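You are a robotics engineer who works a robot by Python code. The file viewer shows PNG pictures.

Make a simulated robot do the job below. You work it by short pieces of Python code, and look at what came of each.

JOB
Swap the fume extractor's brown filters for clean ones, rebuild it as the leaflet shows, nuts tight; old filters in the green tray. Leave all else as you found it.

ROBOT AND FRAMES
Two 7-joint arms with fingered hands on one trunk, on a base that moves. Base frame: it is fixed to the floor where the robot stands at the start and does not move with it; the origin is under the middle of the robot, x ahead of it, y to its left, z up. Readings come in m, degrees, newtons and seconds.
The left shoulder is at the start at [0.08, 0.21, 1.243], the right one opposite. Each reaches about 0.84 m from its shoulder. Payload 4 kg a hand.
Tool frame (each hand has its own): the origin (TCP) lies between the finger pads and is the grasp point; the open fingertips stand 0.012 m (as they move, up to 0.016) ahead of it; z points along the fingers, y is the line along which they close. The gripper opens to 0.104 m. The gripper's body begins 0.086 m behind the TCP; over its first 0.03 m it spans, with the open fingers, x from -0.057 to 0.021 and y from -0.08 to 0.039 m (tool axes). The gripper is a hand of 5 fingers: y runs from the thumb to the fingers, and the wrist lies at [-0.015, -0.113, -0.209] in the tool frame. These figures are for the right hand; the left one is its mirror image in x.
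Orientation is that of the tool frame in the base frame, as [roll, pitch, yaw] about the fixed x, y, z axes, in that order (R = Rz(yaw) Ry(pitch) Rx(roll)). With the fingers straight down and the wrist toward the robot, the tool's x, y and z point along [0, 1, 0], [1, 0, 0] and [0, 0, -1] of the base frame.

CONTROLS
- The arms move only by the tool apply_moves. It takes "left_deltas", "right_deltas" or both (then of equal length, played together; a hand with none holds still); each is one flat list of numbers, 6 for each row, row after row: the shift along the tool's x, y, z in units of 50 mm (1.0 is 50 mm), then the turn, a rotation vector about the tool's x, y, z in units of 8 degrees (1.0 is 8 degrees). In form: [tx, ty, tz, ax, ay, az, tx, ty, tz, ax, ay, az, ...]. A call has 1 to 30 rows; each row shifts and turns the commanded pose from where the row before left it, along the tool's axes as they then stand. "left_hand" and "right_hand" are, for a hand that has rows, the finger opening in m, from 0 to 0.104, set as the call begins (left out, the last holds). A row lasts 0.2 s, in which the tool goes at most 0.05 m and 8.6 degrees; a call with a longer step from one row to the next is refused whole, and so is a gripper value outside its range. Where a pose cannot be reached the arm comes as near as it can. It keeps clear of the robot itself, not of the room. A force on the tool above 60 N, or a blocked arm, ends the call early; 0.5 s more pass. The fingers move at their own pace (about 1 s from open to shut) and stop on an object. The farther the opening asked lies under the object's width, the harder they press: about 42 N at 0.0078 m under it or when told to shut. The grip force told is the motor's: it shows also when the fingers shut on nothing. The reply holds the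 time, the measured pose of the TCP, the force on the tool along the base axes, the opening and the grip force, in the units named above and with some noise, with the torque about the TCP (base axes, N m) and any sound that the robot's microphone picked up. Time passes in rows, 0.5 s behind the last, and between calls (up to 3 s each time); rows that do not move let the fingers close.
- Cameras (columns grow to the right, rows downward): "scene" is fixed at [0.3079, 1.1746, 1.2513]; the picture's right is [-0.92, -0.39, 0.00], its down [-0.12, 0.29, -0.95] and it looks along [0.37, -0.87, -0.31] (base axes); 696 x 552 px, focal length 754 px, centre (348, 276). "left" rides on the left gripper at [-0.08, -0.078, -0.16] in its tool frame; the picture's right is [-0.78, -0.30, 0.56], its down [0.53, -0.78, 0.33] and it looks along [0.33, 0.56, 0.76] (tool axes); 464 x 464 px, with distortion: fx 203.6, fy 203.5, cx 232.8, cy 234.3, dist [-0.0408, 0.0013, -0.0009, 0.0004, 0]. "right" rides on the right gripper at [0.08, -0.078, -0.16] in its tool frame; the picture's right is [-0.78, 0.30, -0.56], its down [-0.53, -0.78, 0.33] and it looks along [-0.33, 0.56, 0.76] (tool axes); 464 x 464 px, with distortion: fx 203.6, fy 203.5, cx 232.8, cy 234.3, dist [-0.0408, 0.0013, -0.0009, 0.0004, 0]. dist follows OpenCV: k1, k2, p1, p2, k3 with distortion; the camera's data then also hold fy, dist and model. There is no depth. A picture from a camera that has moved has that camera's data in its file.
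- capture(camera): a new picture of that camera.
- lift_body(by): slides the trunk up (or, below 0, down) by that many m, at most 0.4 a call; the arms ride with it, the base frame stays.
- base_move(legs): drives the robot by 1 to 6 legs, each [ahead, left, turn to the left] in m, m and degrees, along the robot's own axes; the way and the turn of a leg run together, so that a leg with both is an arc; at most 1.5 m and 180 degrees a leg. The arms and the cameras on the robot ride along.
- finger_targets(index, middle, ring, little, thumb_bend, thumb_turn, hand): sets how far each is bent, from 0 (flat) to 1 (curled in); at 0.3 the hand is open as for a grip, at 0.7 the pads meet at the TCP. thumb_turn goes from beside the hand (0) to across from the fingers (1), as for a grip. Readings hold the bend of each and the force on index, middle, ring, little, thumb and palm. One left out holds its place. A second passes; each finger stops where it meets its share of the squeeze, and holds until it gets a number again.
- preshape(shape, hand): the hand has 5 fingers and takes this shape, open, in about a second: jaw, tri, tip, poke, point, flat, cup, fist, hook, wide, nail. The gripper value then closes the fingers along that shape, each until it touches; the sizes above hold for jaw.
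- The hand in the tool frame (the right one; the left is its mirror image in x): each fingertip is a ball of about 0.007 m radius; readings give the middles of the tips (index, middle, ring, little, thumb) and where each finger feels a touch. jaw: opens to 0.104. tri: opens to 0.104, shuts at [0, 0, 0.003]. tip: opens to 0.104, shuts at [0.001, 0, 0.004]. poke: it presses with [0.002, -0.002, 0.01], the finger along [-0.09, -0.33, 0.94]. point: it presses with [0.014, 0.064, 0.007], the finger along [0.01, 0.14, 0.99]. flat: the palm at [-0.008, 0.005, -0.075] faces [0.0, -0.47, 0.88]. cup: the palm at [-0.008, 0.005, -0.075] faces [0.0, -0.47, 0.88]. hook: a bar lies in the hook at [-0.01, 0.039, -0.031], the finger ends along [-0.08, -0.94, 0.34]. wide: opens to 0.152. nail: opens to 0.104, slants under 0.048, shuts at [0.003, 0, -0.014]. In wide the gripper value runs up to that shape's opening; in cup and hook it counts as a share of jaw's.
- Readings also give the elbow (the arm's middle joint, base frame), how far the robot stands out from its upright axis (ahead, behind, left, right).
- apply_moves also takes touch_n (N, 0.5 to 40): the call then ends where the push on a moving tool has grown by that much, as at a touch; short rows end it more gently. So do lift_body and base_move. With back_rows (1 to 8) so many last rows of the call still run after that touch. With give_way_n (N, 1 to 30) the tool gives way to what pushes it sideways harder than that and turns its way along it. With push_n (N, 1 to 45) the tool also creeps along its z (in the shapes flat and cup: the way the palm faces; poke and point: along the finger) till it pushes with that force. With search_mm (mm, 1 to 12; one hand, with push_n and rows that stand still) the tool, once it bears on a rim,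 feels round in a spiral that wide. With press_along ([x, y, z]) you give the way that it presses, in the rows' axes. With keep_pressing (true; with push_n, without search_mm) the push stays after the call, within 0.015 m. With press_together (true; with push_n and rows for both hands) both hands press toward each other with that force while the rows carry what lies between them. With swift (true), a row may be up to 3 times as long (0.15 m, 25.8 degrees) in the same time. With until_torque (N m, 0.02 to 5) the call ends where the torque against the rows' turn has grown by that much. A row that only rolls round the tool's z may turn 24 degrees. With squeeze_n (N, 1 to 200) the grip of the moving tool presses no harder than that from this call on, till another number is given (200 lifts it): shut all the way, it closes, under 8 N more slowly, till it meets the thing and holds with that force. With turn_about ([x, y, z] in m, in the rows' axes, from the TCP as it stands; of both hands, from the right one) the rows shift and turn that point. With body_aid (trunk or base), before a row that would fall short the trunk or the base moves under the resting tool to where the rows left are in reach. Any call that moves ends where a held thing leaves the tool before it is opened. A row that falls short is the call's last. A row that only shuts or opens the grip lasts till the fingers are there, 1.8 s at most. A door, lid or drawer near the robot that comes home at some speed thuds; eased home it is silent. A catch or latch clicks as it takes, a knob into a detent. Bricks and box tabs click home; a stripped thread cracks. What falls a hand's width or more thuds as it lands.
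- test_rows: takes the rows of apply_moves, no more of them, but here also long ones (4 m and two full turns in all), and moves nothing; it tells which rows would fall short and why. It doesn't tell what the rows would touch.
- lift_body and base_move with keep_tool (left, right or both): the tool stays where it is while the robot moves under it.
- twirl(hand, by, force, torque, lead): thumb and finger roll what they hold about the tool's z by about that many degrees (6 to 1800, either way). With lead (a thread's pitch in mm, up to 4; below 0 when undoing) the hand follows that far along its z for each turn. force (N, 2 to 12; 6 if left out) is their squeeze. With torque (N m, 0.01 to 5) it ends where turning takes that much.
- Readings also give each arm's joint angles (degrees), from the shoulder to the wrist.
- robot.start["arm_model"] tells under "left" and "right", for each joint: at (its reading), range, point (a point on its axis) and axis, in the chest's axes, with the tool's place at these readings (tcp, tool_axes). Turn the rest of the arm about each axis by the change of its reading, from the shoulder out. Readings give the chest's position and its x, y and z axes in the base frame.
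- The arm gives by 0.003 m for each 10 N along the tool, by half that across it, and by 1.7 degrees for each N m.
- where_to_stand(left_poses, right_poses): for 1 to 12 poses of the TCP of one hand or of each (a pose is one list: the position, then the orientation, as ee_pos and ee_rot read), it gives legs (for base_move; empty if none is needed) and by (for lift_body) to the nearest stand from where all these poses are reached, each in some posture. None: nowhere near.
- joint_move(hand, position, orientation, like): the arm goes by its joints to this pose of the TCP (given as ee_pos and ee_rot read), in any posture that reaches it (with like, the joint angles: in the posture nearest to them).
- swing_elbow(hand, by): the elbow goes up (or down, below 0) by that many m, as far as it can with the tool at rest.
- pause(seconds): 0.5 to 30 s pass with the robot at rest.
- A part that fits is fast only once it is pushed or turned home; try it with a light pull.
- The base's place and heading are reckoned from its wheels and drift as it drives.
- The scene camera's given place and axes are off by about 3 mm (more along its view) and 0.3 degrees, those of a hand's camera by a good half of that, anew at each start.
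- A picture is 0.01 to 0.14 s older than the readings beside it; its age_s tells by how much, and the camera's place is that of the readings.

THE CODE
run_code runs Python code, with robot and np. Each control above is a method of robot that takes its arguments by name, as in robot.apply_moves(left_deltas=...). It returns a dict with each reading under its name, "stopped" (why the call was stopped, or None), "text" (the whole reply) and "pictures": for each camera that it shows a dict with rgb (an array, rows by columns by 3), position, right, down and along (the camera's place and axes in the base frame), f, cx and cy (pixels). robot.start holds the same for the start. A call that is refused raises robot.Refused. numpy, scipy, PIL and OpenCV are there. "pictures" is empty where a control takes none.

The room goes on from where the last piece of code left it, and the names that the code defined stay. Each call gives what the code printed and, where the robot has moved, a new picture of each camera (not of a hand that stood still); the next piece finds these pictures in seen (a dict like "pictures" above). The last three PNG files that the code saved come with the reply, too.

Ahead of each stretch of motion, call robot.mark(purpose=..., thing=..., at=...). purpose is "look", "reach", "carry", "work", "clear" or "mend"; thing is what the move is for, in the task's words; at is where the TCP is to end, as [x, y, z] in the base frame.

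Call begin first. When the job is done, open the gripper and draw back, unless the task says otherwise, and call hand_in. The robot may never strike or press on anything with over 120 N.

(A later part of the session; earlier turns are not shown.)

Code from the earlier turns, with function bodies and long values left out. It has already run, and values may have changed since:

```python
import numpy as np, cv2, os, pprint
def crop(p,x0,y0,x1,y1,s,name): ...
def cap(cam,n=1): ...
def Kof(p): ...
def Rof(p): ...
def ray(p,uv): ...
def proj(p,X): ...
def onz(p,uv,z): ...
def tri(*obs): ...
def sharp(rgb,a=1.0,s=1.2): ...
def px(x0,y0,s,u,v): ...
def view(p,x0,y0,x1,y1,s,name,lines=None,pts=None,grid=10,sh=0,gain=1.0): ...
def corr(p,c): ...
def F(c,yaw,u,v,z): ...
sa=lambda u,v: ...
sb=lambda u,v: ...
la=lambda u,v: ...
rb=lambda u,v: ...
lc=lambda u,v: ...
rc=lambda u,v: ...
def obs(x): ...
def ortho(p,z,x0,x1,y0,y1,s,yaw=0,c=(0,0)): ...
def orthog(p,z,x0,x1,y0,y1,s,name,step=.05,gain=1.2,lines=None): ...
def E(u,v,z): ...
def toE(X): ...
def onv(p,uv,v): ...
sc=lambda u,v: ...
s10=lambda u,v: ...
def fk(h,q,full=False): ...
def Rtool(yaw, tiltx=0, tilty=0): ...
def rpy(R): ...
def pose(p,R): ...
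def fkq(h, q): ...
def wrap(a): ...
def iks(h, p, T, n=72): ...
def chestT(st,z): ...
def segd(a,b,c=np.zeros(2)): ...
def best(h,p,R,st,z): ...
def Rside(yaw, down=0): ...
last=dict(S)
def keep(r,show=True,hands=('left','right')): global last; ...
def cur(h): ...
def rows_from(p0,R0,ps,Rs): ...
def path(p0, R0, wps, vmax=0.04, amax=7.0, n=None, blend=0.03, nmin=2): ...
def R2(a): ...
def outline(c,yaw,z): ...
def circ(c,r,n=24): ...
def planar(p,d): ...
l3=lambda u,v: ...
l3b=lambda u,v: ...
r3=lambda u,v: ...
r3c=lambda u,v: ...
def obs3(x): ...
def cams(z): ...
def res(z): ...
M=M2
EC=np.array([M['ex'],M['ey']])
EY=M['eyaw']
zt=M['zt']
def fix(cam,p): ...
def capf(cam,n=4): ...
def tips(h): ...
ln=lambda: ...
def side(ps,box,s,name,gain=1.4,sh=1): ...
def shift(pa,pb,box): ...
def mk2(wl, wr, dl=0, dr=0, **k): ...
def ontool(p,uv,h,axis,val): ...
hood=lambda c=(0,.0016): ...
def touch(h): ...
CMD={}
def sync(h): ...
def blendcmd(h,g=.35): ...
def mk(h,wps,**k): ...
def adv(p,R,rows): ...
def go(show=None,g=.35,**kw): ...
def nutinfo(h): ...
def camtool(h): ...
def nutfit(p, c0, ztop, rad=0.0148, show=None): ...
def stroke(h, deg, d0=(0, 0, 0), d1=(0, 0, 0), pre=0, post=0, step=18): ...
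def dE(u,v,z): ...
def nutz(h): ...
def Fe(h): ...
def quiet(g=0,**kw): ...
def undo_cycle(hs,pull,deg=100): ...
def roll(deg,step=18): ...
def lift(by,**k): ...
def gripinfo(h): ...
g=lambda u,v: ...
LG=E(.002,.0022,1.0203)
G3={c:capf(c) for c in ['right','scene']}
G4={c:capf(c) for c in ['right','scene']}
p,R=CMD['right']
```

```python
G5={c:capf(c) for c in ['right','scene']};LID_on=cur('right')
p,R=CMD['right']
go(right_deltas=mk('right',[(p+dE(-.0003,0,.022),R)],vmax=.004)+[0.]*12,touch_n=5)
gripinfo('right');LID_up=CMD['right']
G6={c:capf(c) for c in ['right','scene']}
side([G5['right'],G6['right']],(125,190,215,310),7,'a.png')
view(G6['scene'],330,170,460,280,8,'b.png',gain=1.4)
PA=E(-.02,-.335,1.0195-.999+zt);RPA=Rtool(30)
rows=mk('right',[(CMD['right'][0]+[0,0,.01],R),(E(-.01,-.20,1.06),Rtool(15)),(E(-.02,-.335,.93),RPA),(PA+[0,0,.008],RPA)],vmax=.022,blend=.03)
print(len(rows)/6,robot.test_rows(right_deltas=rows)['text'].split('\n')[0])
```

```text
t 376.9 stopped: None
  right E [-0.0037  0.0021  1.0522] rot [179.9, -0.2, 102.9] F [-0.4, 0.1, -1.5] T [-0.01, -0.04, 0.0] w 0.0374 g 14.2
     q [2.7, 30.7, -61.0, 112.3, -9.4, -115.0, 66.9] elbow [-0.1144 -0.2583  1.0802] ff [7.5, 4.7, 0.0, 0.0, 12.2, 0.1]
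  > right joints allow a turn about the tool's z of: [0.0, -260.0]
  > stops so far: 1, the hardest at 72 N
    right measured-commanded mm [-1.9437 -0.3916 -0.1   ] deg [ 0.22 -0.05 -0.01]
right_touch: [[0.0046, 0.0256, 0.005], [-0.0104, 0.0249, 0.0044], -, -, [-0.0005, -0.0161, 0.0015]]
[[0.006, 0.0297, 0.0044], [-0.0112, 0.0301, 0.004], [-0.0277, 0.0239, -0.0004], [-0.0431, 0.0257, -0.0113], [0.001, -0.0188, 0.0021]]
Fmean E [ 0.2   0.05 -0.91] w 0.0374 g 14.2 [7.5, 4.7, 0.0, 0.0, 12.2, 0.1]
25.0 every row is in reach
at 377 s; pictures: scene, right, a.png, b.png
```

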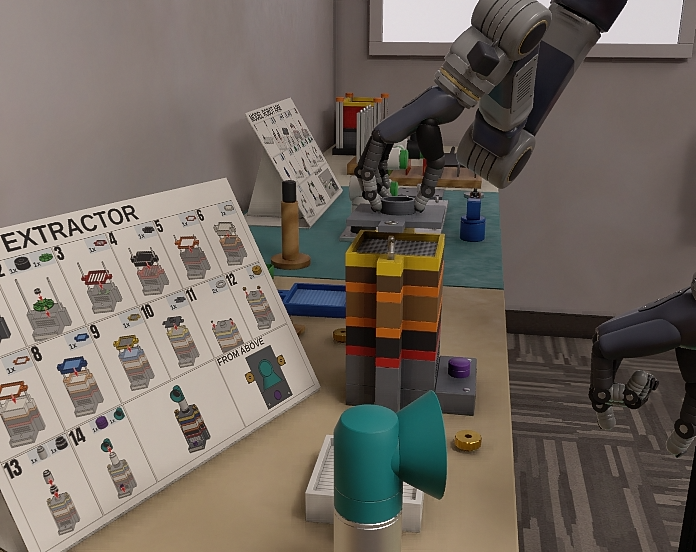

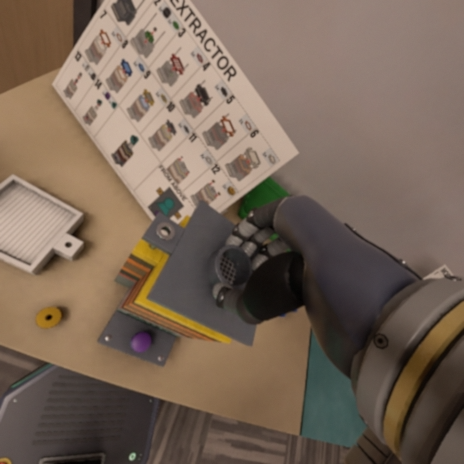

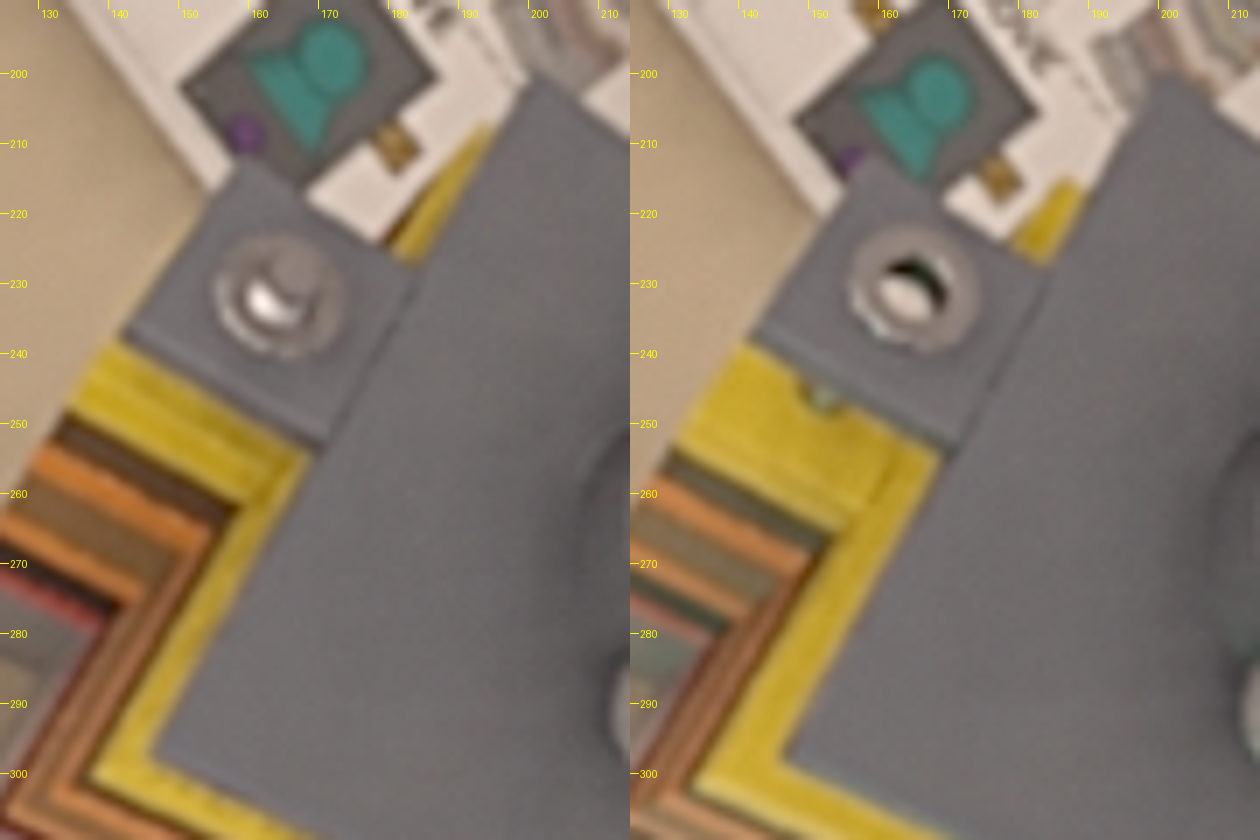

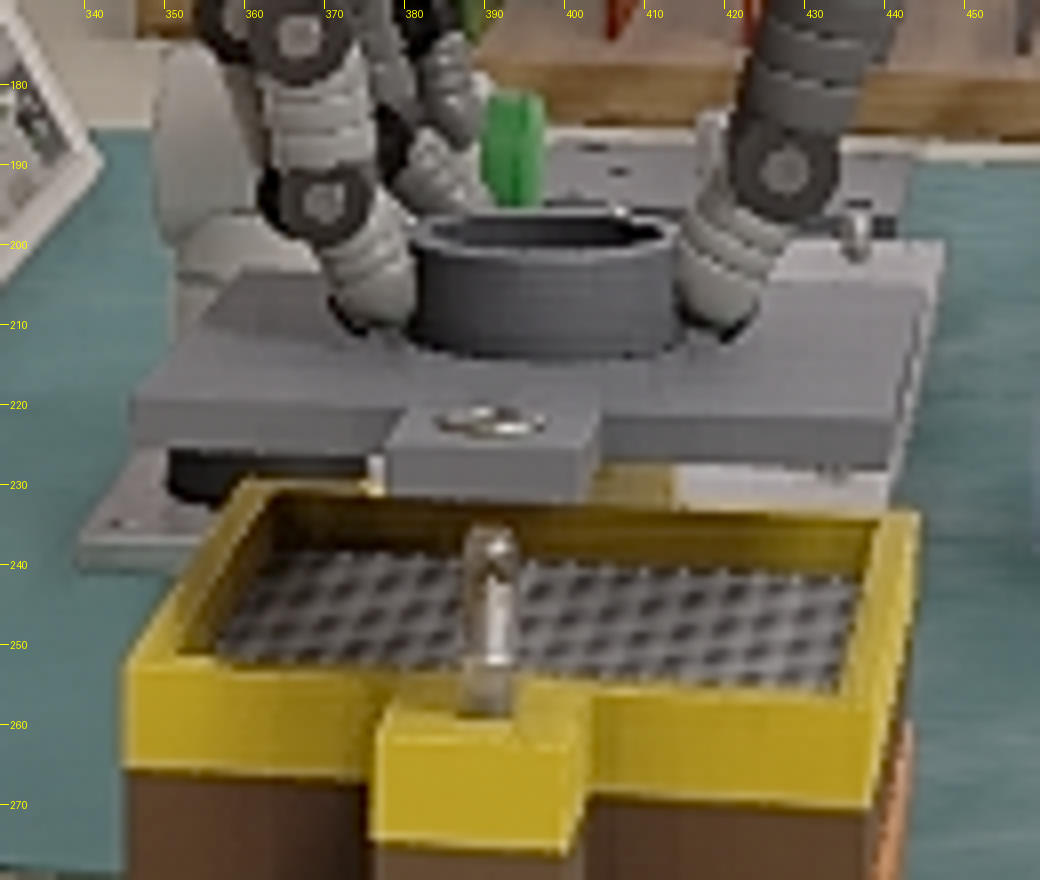

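```python
robot.mark(purpose='carry',thing='the lid with its washers',at=list(PA))
go(right_deltas=rows)
go(right_deltas=mk('right',[(PA-[0,0,.006],RPA)],vmax=.003),touch_n=2.5)
print(touch('right'),last['right_finger forces'])
G7={c:capf(c) for c in ['right','scene']}
side([G6['right'],G7['right']],(125,190,215,310),7,'a.png')
```

```text
t 382.4 stopped: None
  right E [-0.0192 -0.3377  0.8278] rot [179.6, 0.2, 133.0] F [0.8, 0.0, -1.5] T [0.02, -0.01, 0.0] w 0.0367 g 10.2
     q [49.6, -15.0, 5.9, 96.9, 38.7, -72.2, -80.0] elbow [-0.3418 -0.2118  1.0604] ff [4.7, 3.4, 0.0, 0.0, 7.7, 0.0]
  > right joints allow a turn about the tool's z of: [90.0, -90.0]
  > stops so far: 1, the hardest at 72 N
    right measured-commanded mm [ 0.8274 -2.7369 -0.9231] deg [ 0.13 -0.43  0.09]
t 384.1 stopped: stopped in row 6 (right hand): the force on the tool changed by as much as was asked; the commanded pose now lies on the row's line, as far along as the tool got
  right E [-0.0197 -0.3368  0.8207] rot [179.6, 0.3, 133.0] F [-0.3, 0.6, -0.1] T [0.0, -0.03, -0.02] w 0.0368 g 9.5
     q [49.5, -15.0, 5.9, 95.6, 38.9, -71.0, -80.7] elbow [-0.3418 -0.2118  1.0604] ff [4.4, 3.7, 0.0, 0.0, 8.2, 0.1]
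  > right joints allow a turn about the tool's z of: [90.0, -220.0]
  > stops so far: 1, the hardest at 72 N
  > stopped in row 6 (right hand): the force on the tool changed by as much as was asked; the commanded pose now lies on the row's line, as far along as the tool got
right_touch: [[0.0045, 0.0247, 0.0043], [-0.0104, 0.0247, 0.0041], -, -, [-0.0002, -0.0161, 0.0028]] [4.4, 3.7, 0.0, 0.0, 8.2, 0.1]
at 384 s; pictures: scene, right, a.png
```

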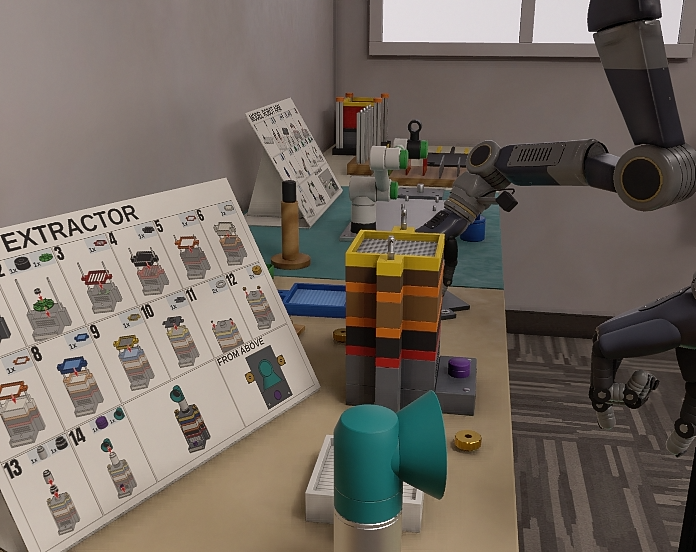

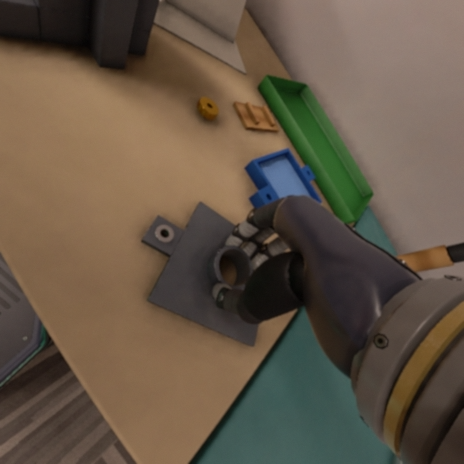

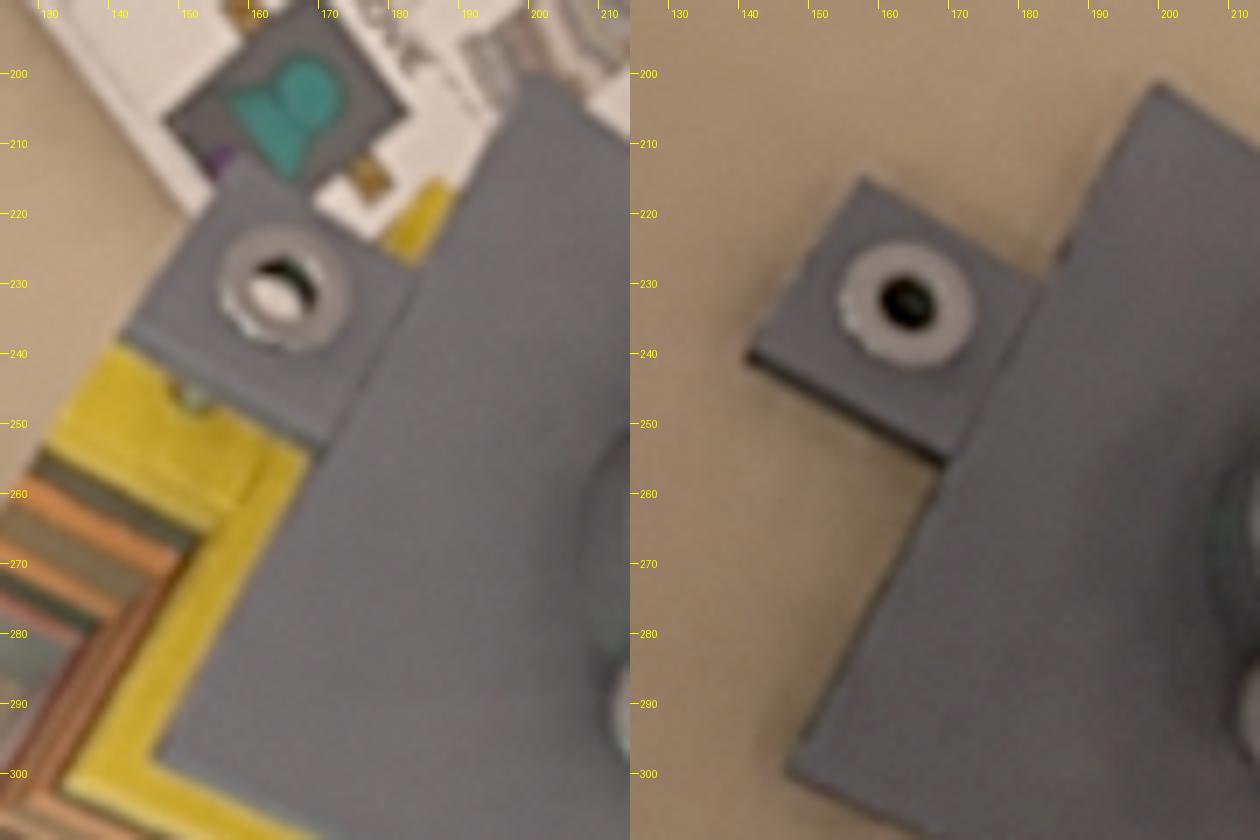

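```python
LID_park=cur('right')
YG=E(.002,.0035,.9935)
robot.mark(purpose='reach',thing='the yellow frame',at=list(YG))
p,R=CMD['right']
rows=[0.]*6+mk('right',[(p+[0,0,.06],R),(E(-.005,-.16,1.05),Rtool(12)),(YG+[0,0,.062],Rtool(0)),(YG+[0,0,.02],Rtool(0))],vmax=.036,blend=.025)
t=robot.test_rows(right_deltas=rows)['text'].split('\n')[0];print(len(rows)/6,t);assert t.startswith('every')
go(right_deltas=rows,right_hand=.122)
go(right_deltas=mk('right',[(YG,Rtool(0))],vmax=.007),touch_n=4)
print(np.array(last['right_fingertips']))
H1={c:capf(c) for c in ['right','scene']}
view(H1['right'],110,170,330,390,4.5,'a.png',gain=1.4,sh=1,lines=[outline(EC,EY,M['zy'])],pts=tips('right'))
view(H1['scene'],320,170,480,310,6,'b.png',gain=1.4,pts=tips('right'))
```

```text
17.0 every row is in reach
t 389.8 stopped: None
  right E [0.0049 0.0048 1.0138] rot [-179.5, 0.2, 102.7] F [-0.4, 0.3, -0.1] T [-0.01, -0.01, 0.03] w 0.1228 g 0.0
     q [1.2, 22.8, -56.1, 107.9, -15.9, -106.7, 62.9] elbow [-0.1548 -0.257   1.0599] ff [0.1, 0.0, 0.0, 0.0, 0.0, 0.0]
  > right joints allow a turn about the tool's z of: [10.0, -260.0]
  > stops so far: 1, the hardest at 72 N
    right measured-commanded mm [2.887  1.3492 0.3   ] deg [-0.31  0.44 -0.21]
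t 391.4 stopped: None
  right E [0.0037 0.0027 0.9939] rot [-179.9, 0.3, 102.7] F [-1.1, -0.5, -0.4] T [0.03, -0.01, 0.01] w 0.1228 g 0.0
     q [3.0, 19.1, -57.6, 106.5, -18.8, -102.4, 63.0] elbow [-0.171  -0.2642  1.0551] ff [0.1, 0.0, 0.1, 0.0, 0.1, 0.1]
  > right joints allow a turn about the tool's z of: [20.0, -260.0]
  > stops so far: 1, the hardest at 72 N
    right measured-commanded mm [ 1.6684 -0.8337  0.4   ] deg [-0.31  0.03 -0.21]
[[ 0.0056  0.0682 -0.0042]
 [-0.0119  0.0673 -0.0021]
 [-0.028   0.0686 -0.0053]
 [-0.0423  0.0639 -0.0245]
 [ 0.0011 -0.0685 -0.0026]]
at 391 s; pictures: scene, right, a.png, b.png
```

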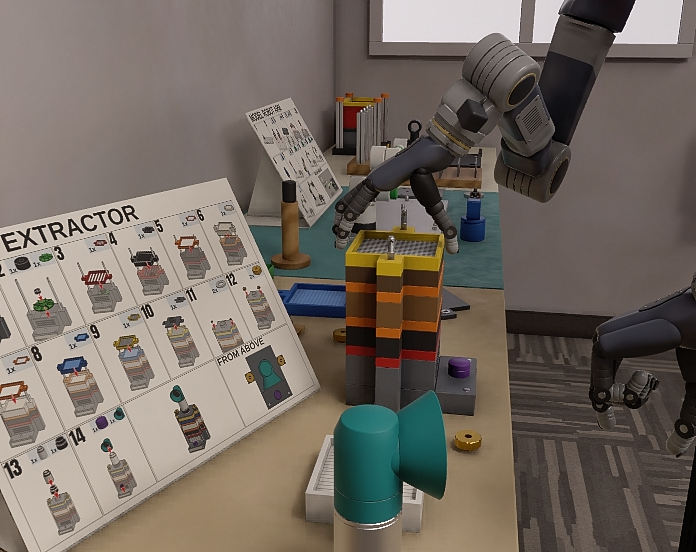

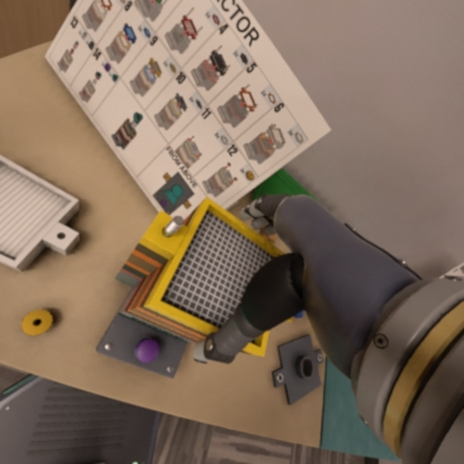

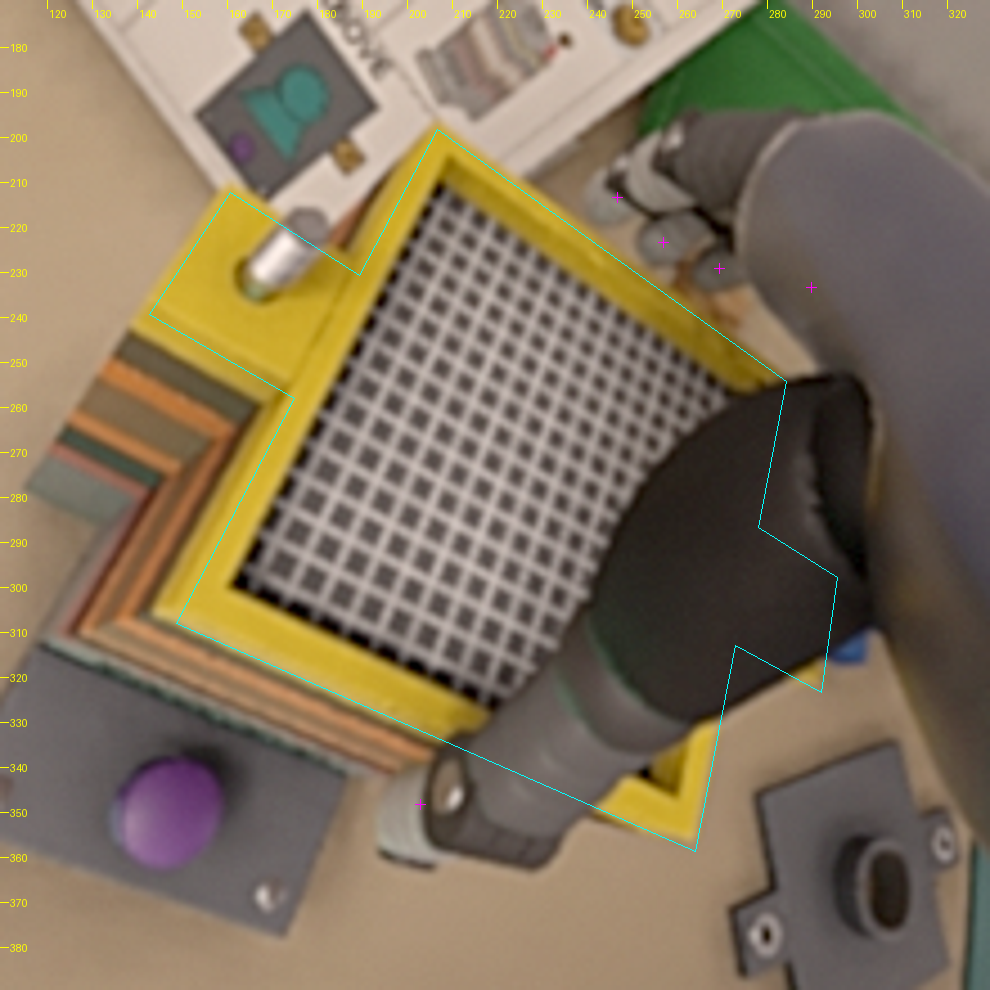

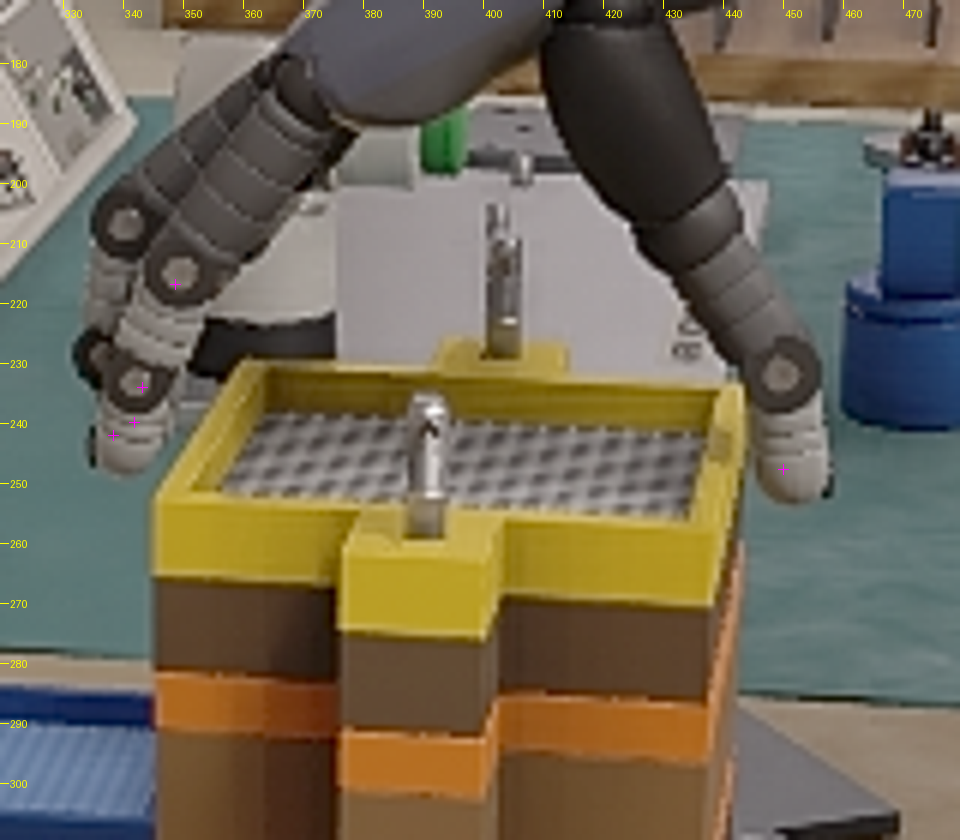

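```python
robot.mark(purpose='carry',thing='the yellow frame',at=list(E(-.02,-.175,.812)))
p,R=CMD['right']
go(right_deltas=mk('right',[(p+dE(-.001,0,0),R)],n=2),right_hand=.103,squeeze_n=7,g=0);gripinfo('right')
p,R=CMD['right']
go(right_deltas=mk('right',[(p+[0,0,.006],R)],vmax=.002)+[0.]*18,g=0);gripinfo('right')
H2={c:capf(c) for c in ['right','scene']}
view(H2['right'],110,170,330,390,4.5,'a.png',gain=1.4,sh=1,pts=tips('right'))
view(H2['scene'],320,170,480,310,6,'b.png',gain=1.4,pts=tips('right'))
```

```text
t 393.0 stopped: None
  right E [0.0033 0.0038 0.9934] rot [-179.8, 0.3, 102.7] F [0.1, -0.5, 0.8] T [-0.03, 0.09, -0.04] w 0.1096 g 7.1
     q [2.9, 19.0, -57.6, 106.6, -18.8, -102.6, 63.1] elbow [-0.171  -0.2642  1.0551] ff [3.5, 1.6, 1.6, 0.1, 7.0, 0.1]
  > right joints allow a turn about the tool's z of: [20.0, -260.0]
  > stops so far: 1, the hardest at 72 N
    right measured-commanded mm [ 1.7231  0.5669 -0.24  ] deg [-0.23  0.12 -0.14]
right_touch: [[0.0072, 0.0553, -0.0062], [-0.0107, 0.0549, 0.0023], [-0.029, 0.055, -0.0001], -, [0.0005, -0.0553, -0.0064]]
[[0.0064, 0.059, 0.0009], [-0.0107, 0.0597, 0.0024], [-0.0282, 0.0594, 0.0], [-0.0427, 0.055, -0.0179], [0.0012, -0.0604, 0.001]]
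Fmean E [ 0.2   0.05 -0.91] w 0.1096 g 7.1 [3.5, 1.6, 1.6, 0.1, 7.0, 0.1]
t 395.1 stopped: None
  right E [0.0022 0.0034 1.0007] rot [-179.9, 0.3, 102.8] F [-0.3, 0.0, -0.7] T [0.02, 0.02, 0.08] w 0.0986 g 4.2
     q [2.3, 19.8, -57.2, 107.2, -18.3, -103.8, 63.0] elbow [-0.1665 -0.2652  1.0547] ff [4.5, 2.5, 2.1, 0.0, 10.0, 0.1]
  > right joints allow a turn about the tool's z of: [20.0, -260.0]
  > stops so far: 1, the hardest at 72 N
    right measured-commanded mm [0.6143 0.2055 1.06  ] deg [-0.2   0.02 -0.04]
right_touch: [[0.0063, 0.0548, -0.0047], [-0.0114, 0.0549, 0.0038], [-0.0281, 0.0554, 0.0], -, [0.0009, -0.0547, -0.003]]
[[0.0057, 0.0626, 0.0017], [-0.0107, 0.0615, 0.0029], [-0.0282, 0.0594, 0.0], [-0.0427, 0.055, -0.0179], [0.0008, -0.06, 0.001]]
Fmean E [-0.19  0.15 -0.89] w 0.0986 g 4.2 [4.5, 2.5, 2.1, 0.0, 10.0, 0.1]
at 395 s; pictures: scene, right, a.png, b.png
```

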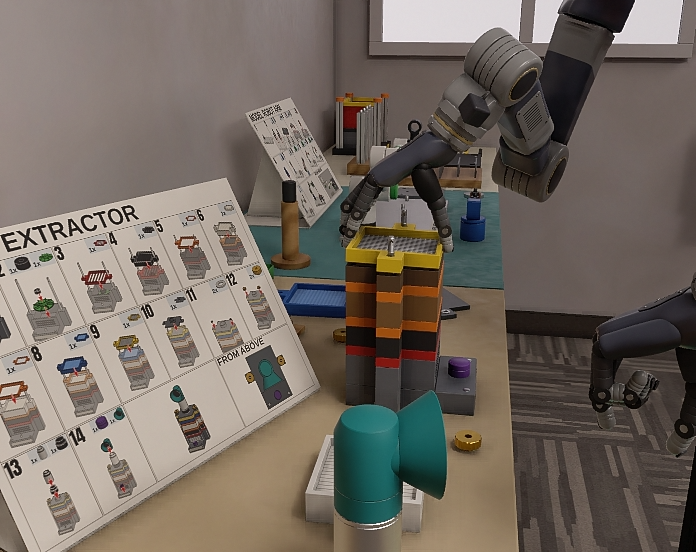

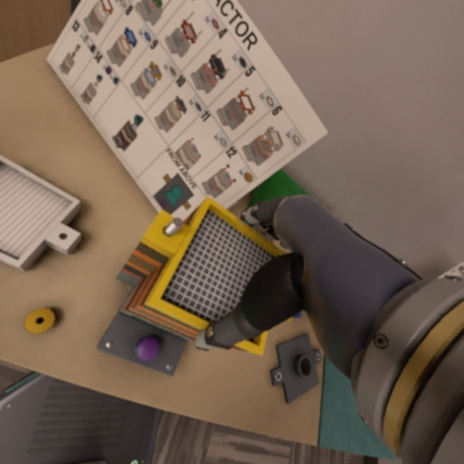

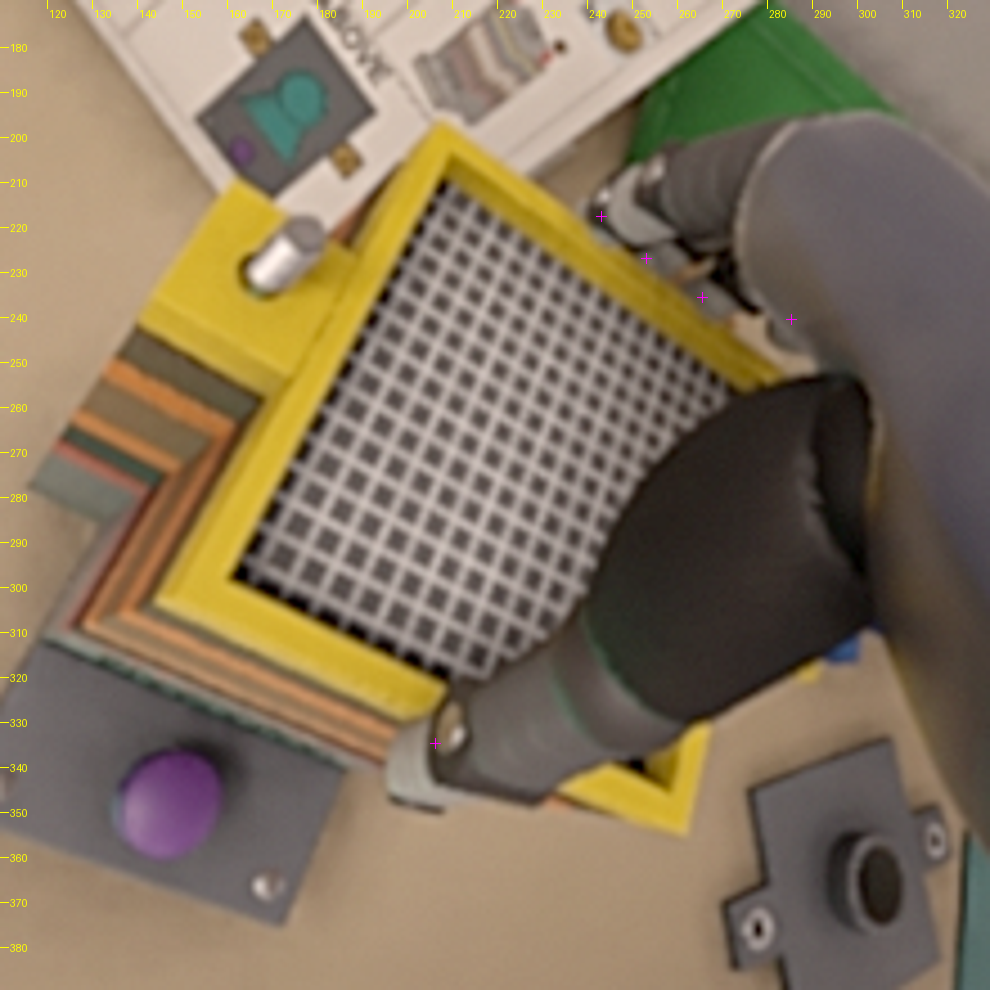

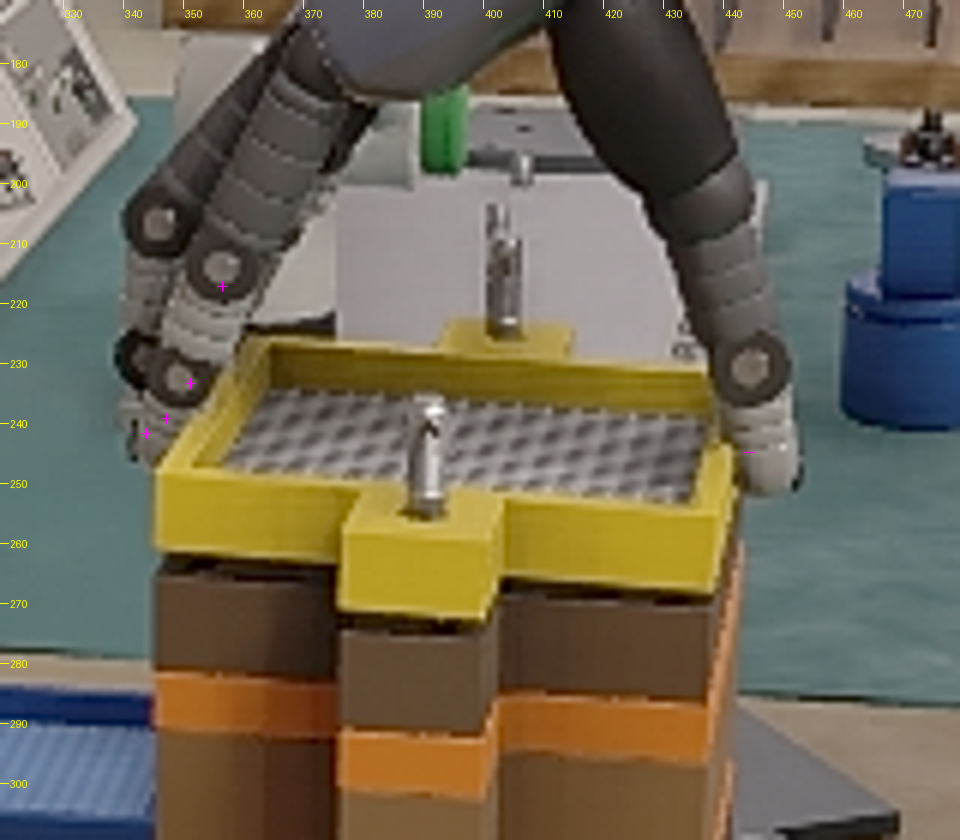

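```python
p,R=CMD['right']
go(right_deltas=mk('right',[(p+[0,0,.02],R)],vmax=.005)+[0.]*18,touch_n=5,g=.2);gripinfo('right')
H3={c:capf(c) for c in ['right','scene']};Y_on=cur('right')
print([shift(H2['right'],H3['right'],b) for b in [(160,275,200,310),(195,200,235,235),(245,335,268,358)]])
view(H3['scene'],320,150,480,290,6,'b.png',gain=1.4,pts=tips('right'))
```

```text
t 397.5 stopped: None
  right E [0.0037 0.0039 1.0185] rot [180.0, 0.2, 102.6] F [1.4, 0.4, -1.3] T [0.02, 0.0, 0.03] w 0.1056 g 6.5
     q [0.5, 22.8, -55.7, 108.7, -16.6, -107.4, 62.6] elbow [-0.156  -0.2571  1.0657] ff [5.8, 1.2, 0.8, 0.0, 6.7, 0.0]
  > right joints allow a turn about the tool's z of: [10.0, -260.0]
  > stops so far: 1, the hardest at 72 N
    right measured-commanded mm [ 2.1577  0.6724 -1.14  ] deg [-0.08 -0.06 -0.24]
right_touch: [[0.0061, 0.0531, -0.0003], [-0.0107, 0.0529, 0.0041], [-0.0277, 0.0532, -0.0001], -, [0.0002, -0.0568, -0.0037]]
[[0.0061, 0.0591, 0.0025], [-0.01, 0.0589, 0.0042], [-0.0275, 0.059, 0.0011], [-0.0426, 0.054, -0.0185], [0.0002, -0.0624, 0.0004]]
Fmean E [ 0.63  0.09 -0.94] w 0.1056 g 6.5 [5.8, 1.2, 0.8, 0.0, 6.7, 0.0]
[array([-1.71,  3.18,  0.98]), array([-3.57,  4.07,  0.96]), array([0.37, 2.12, 0.98])]
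at 398 s; pictures: scene, right, b.png
```

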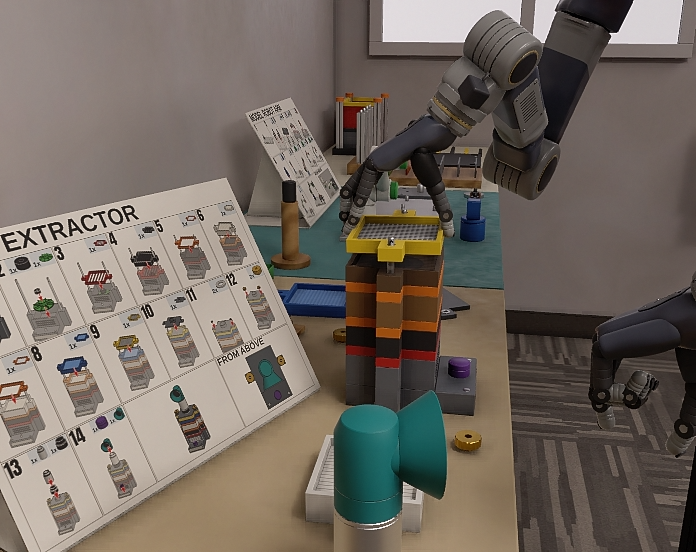

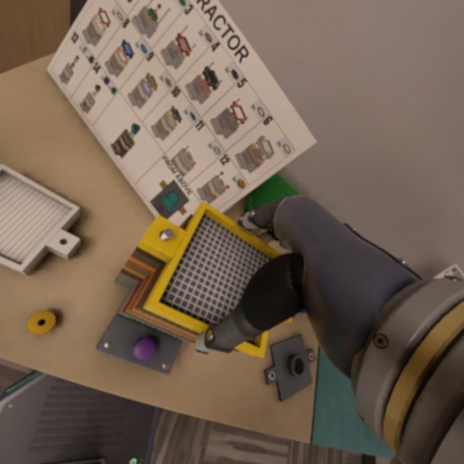

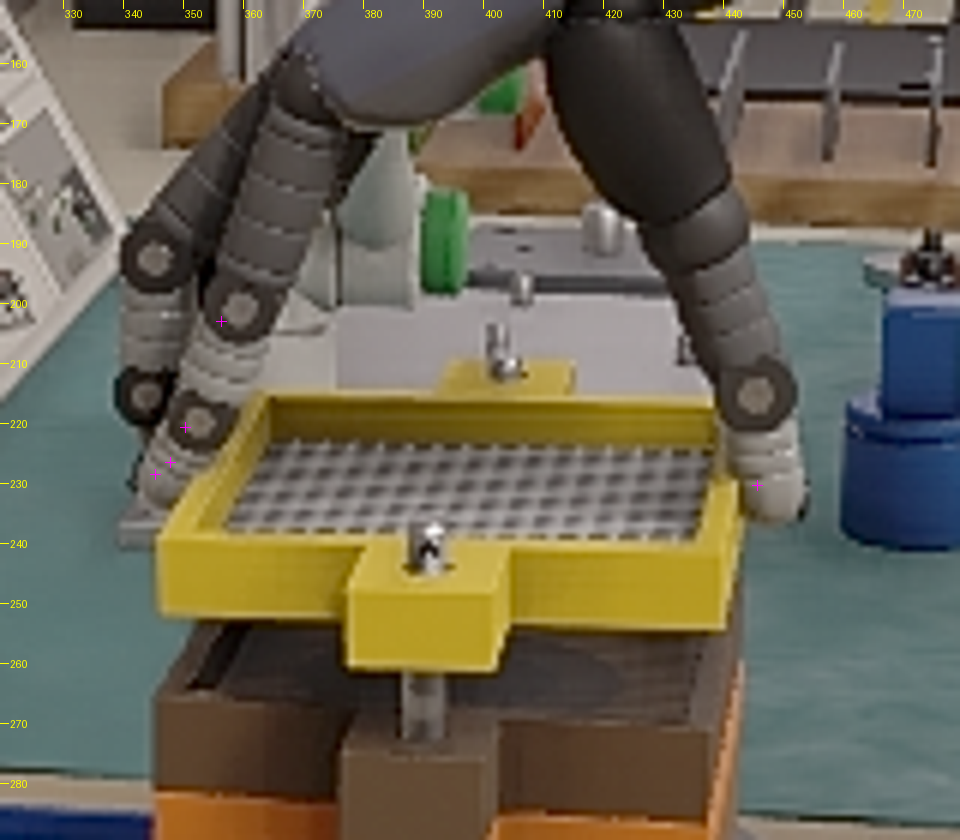

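```python
YG=E(.0015,.0035,.9895)
robot.mark(purpose='mend',thing='the yellow frame, a deeper grip',at=list(YG))
p,R=CMD['right']
go(right_deltas=mk('right',[(p+dE(-.0005,0,-.019),R)],vmax=.005),touch_n=2.0)
go(right_deltas=[0.]*12+mk('right',[(YG,Rtool(0))],vmax=.004),right_hand=.122)
go(right_deltas=[0.]*18,right_hand=.10,squeeze_n=4,g=0);gripinfo('right')
robot.mark(purpose='carry',thing='the yellow frame',at=list(E(-.02,-.175,.812)))
p,R=CMD['right']
go(right_deltas=mk('right',[(p+[0,0,.008],R)],vmax=.003)+[0.]*18,g=0);gripinfo('right')
H4={c:capf(c) for c in ['right','scene']}
view(H4['scene'],320,170,480,310,6,'b.png',gain=1.4,pts=tips('right'))
```

```text
t 399.4 stopped: None
  right E [0.002  0.0037 1.0015] rot [179.9, 0.2, 102.8] F [1.3, -0.3, -1.2] T [-0.01, -0.02, 0.05] w 0.0988 g 3.4
     q [1.7, 19.9, -56.7, 107.3, -18.5, -104.0, 62.8] elbow [-0.1678 -0.2622  1.0569] ff [2.7, 2.0, 2.1, 0.1, 5.3, 0.1]
  > right joints allow a turn about the tool's z of: [20.0, -260.0]
  > stops so far: 1, the hardest at 72 N
    right measured-commanded mm [0.435 0.333 1.088] deg [-0.05 -0.14  0.01]
t 402.2 stopped: None
  right E [0.0035 0.0039 0.9895] rot [-179.8, -0.2, 102.7] F [0.1, -0.1, 0.1] T [-0.01, 0.01, -0.01] w 0.1241 g 0.1
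     q [2.9, 17.9, -57.0, 106.3, -19.5, -101.1, 62.9] elbow [-0.1769 -0.2663  1.0519] ff [0.0, 0.1, 0.1, 0.0, 0.1, 0.0]
  > right joints allow a turn about the tool's z of: [20.0, -260.0]
  > stops so far: 1, the hardest at 72 N
    right measured-commanded mm [2.0467 0.4253 0.    ] deg [ 0.15  0.24 -0.21]
t 403.2 stopped: None
  right E [0.0029 0.0044 0.9906] rot [179.7, -0.3, 102.7] F [0.8, -0.9, 4.1] T [0.08, -0.18, 0.01] w 0.1112 g 4.4
     q [2.9, 17.8, -57.2, 106.4, -19.9, -101.0, 63.0] elbow [-0.1769 -0.2663  1.0519] ff [6.8, 0.0, 0.3, 0.0, 6.1, 0.0]
  > right joints allow a turn about the tool's z of: [20.0, -260.0]
  > stops so far: 1, the hardest at 72 N
    right measured-commanded mm [0.7151 0.7253 1.1   ] deg [ 0.31 -0.31 -0.14]
right_touch: [[0.0061, 0.054, -0.0085], -, -, -, [-0.0006, -0.0566, -0.0106]]
[[0.0062, 0.0655, -0.0003], [-0.0112, 0.0627, 0.001], [-0.0282, 0.0597, -0.0006], [-0.0426, 0.0571, -0.02], [-0.0003, -0.0632, -0.0009]]
Fmean E [ 0.28 -0.06  1.99] w 0.1112 g 4.4 [6.8, 0.0, 0.3, 0.0, 6.1, 0.0]
t 405.3 stopped: None
  right E [0.004  0.0028 0.9985] rot [-179.8, -0.3, 102.7] F [1.1, 1.8, -0.4] T [0.01, -0.05, 0.06] w 0.1119 g 4.1
     q [2.3, 18.9, -56.6, 107.3, -19.0, -102.7, 62.6] elbow [-0.1713 -0.2671  1.0552] ff [3.3, 0.0, 1.4, 0.0, 2.9, 0.0]
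  > right joints allow a turn about the tool's z of: [20.0, -260.0]
  > stops so far: 1, the hardest at 72 N
    right measured-commanded mm [ 1.7892 -0.8547  1.    ] deg [ 0.2   0.18 -0.14]
right_touch: [[0.0053, 0.0545, -0.002], -, [-0.0281, 0.0542, -0.0012], -, [0.0011, -0.0555, -0.0104]]
[[0.0052, 0.0624, 0.0005], [-0.0106, 0.0621, 0.0009], [-0.0267, 0.0603, 0.0001], [-0.0426, 0.0571, -0.02], [-0.0003, -0.0618, -0.0008]]
Fmean E [ 1.59  0.35 -1.09] w 0.1119 g 4.1 [3.3, 0.0, 1.4, 0.0, 2.9, 0.0]
at 405 s; pictures: scene, right, b.png
```

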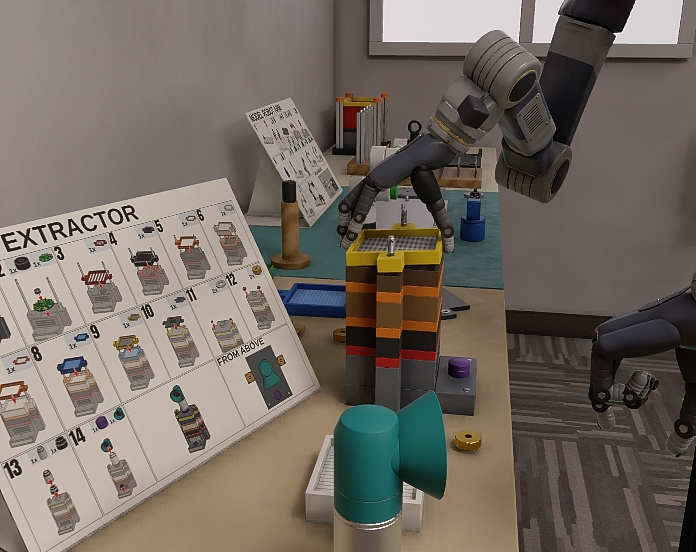

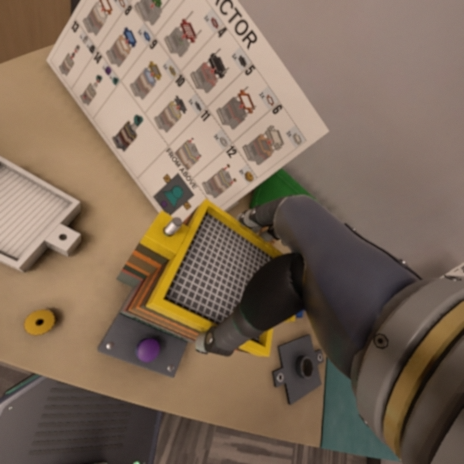

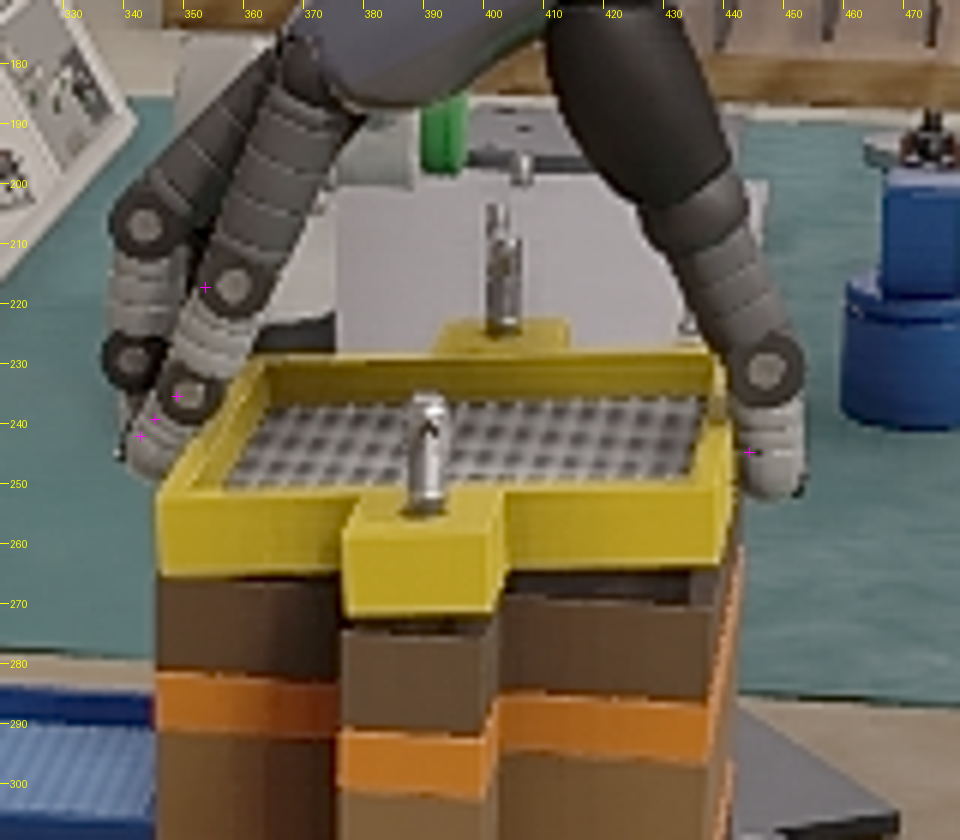

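```python
def Rg(h,plate_yaw=0): return Rtool(plate_yaw+(9 if h=='right' else -9))
def Gp(h,u,v,z,plate_yaw=0):
    s=1 if h=='right' else -1;d=R2(plate_yaw)@np.array([0,.0097*s]);return E(u+d[0],v+d[1],z)
PC=np.array([.0022,.0012])
YG=Gp('right',PC[0],PC[1],.9915)
robot.mark(purpose='mend',thing='the yellow frame, a grip without the index',at=list(YG))
p,R=CMD['right']
go(right_deltas=mk('right',[(p+dE(0,0,-.007),R)],vmax=.004),g=.2)
go(right_deltas=[0.]*12+mk('right',[(YG,Rg('right'))],vmax=.004,amax=4),right_hand=.124,squeeze_n=6)
print(last['right_bend'])
keep(robot.finger_targets(hand='right',index=.08,middle=.42,ring=.42,thumb_bend=.42),hands=['right']);gripinfo('right');print(last['right_bend'])
robot.mark(purpose='carry',thing='the yellow frame',at=list(E(-.02,-.175,.812)))
p,R=CMD['right']
go(right_deltas=mk('right',[(p+[0,0,.008],R)],vmax=.003)+[0.]*18,g=0);gripinfo('right');print(last['right_bend'])
H5={c:capf(c) for c in ['right','scene']}
view(H5['scene'],320,170,480,310,6,'b.png',gain=1.4,pts=tips('right'))
view(H5['right'],110,170,330,390,4.5,'a.png',gain=1.4,sh=1,pts=tips('right'))
```

```text
t 406.4 stopped: None
  right E [0.0036 0.0036 0.9938] rot [179.5, -0.2, 102.8] F [0.2, -1.1, 5.5] T [0.09, -0.35, 0.0] w 0.112 g 3.6
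     q [2.7, 17.9, -57.0, 106.7, -20.1, -101.2, 62.7] elbow [-0.1753 -0.268   1.0568] ff [5.5, 0.0, 1.1, 0.1, 4.1, 0.0]
  > right joints allow a turn about the tool's z of: [20.0, -260.0]
  > stops so far: 1, the hardest at 72 N
    right measured-commanded mm [ 1.3608 -0.0383  3.3   ] deg [ 0.25 -0.53 -0.04]
t 409.5 stopped: None
  right E [0.0013 0.0103 0.9906] rot [-179.7, 0.1, 112.2] F [0.5, 0.3, 0.6] T [0.02, -0.02, 0.01] w 0.1232 g 0.0
     q [5.9, 16.3, -57.7, 107.9, -17.0, -95.8, 53.4] elbow [-0.1855 -0.2744  1.0529] ff [0.0, 0.0, 0.0, 0.1, 0.1, 0.0]
  > right joints allow a turn about the tool's z of: [30.0, -250.0]
  > stops so far: 1, the hardest at 72 N
    right measured-commanded mm [-0.8886 -0.6144 -0.9   ] deg [-0.21  0.24  0.29]
[0.25, 0.25, 0.23, 0.19, 0.0, 0.99]
t 410.9 stopped: None
  right E [0.0013 0.0108 0.9906] rot [-179.8, 0.1, 112.2] F [1.9, 0.1, 0.5] T [0.07, -0.04, 0.04] w 0.1318 g 2.0
     q [5.8, 16.3, -57.7, 108.0, -17.0, -95.9, 53.4] elbow [-0.1855 -0.2744  1.0529] ff [0.1, 1.2, 1.5, 0.0, 1.1, 0.0]
  > stops so far: 1, the hardest at 72 N
right_touch: [-, [-0.0095, 0.0537, 0.0008], [-0.0266, 0.0512, -0.0017], -, [-0.0051, -0.0575, -0.0091]]
[[0.0093, 0.0821, -0.01], [-0.0111, 0.0591, 0.0], [-0.0276, 0.0549, -0.0012], [-0.0428, 0.0642, -0.0252], [-0.0044, -0.0657, -0.002]]
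Fmean E [ 0.51 -0.06  0.11] w 0.1318 g 2.0 [0.1, 1.2, 1.5, 0.0, 1.1, 0.0]
[0.13, 0.3, 0.33, 0.18, 0.09, 1.0]
t 413.1 stopped: None
  right E [0.0027 0.0101 0.9995] rot [-179.6, -0.1, 112.2] F [2.6, 1.9, -0.6] T [0.01, 0.06, 0.09] w 0.1311 g 2.4
     q [5.3, 17.5, -57.0, 108.9, -16.0, -97.6, 53.1] elbow [-0.1779 -0.2706  1.0552] ff [0.0, 1.4, 2.0, 0.0, 0.5, 0.0]
  > right joints allow a turn about the tool's z of: [30.0, -250.0]
  > stops so far: 1, the hardest at 72 N
    right measured-commanded mm [ 0.8093 -0.6147  0.315 ] deg [0.01 0.32 0.19]
right_touch: [-, [-0.0096, 0.0528, 0.0023], [-0.0265, 0.0493, -0.0004], -, [-0.0041, -0.058, 0.0005]]
[[0.0088, 0.0813, -0.0092], [-0.0117, 0.0586, 0.0019], [-0.0276, 0.0549, -0.0012], [-0.043, 0.0656, -0.0248], [-0.0029, -0.0646, -0.0002]]
Fmean E [ 2.75  0.5  -0.89] w 0.1311 g 2.4 [0.0, 1.4, 2.0, 0.0, 0.5, 0.0]
[0.13, 0.31, 0.33, 0.18, 0.19, 0.99]
at 413 s; pictures: scene, right, b.png, a.png
```

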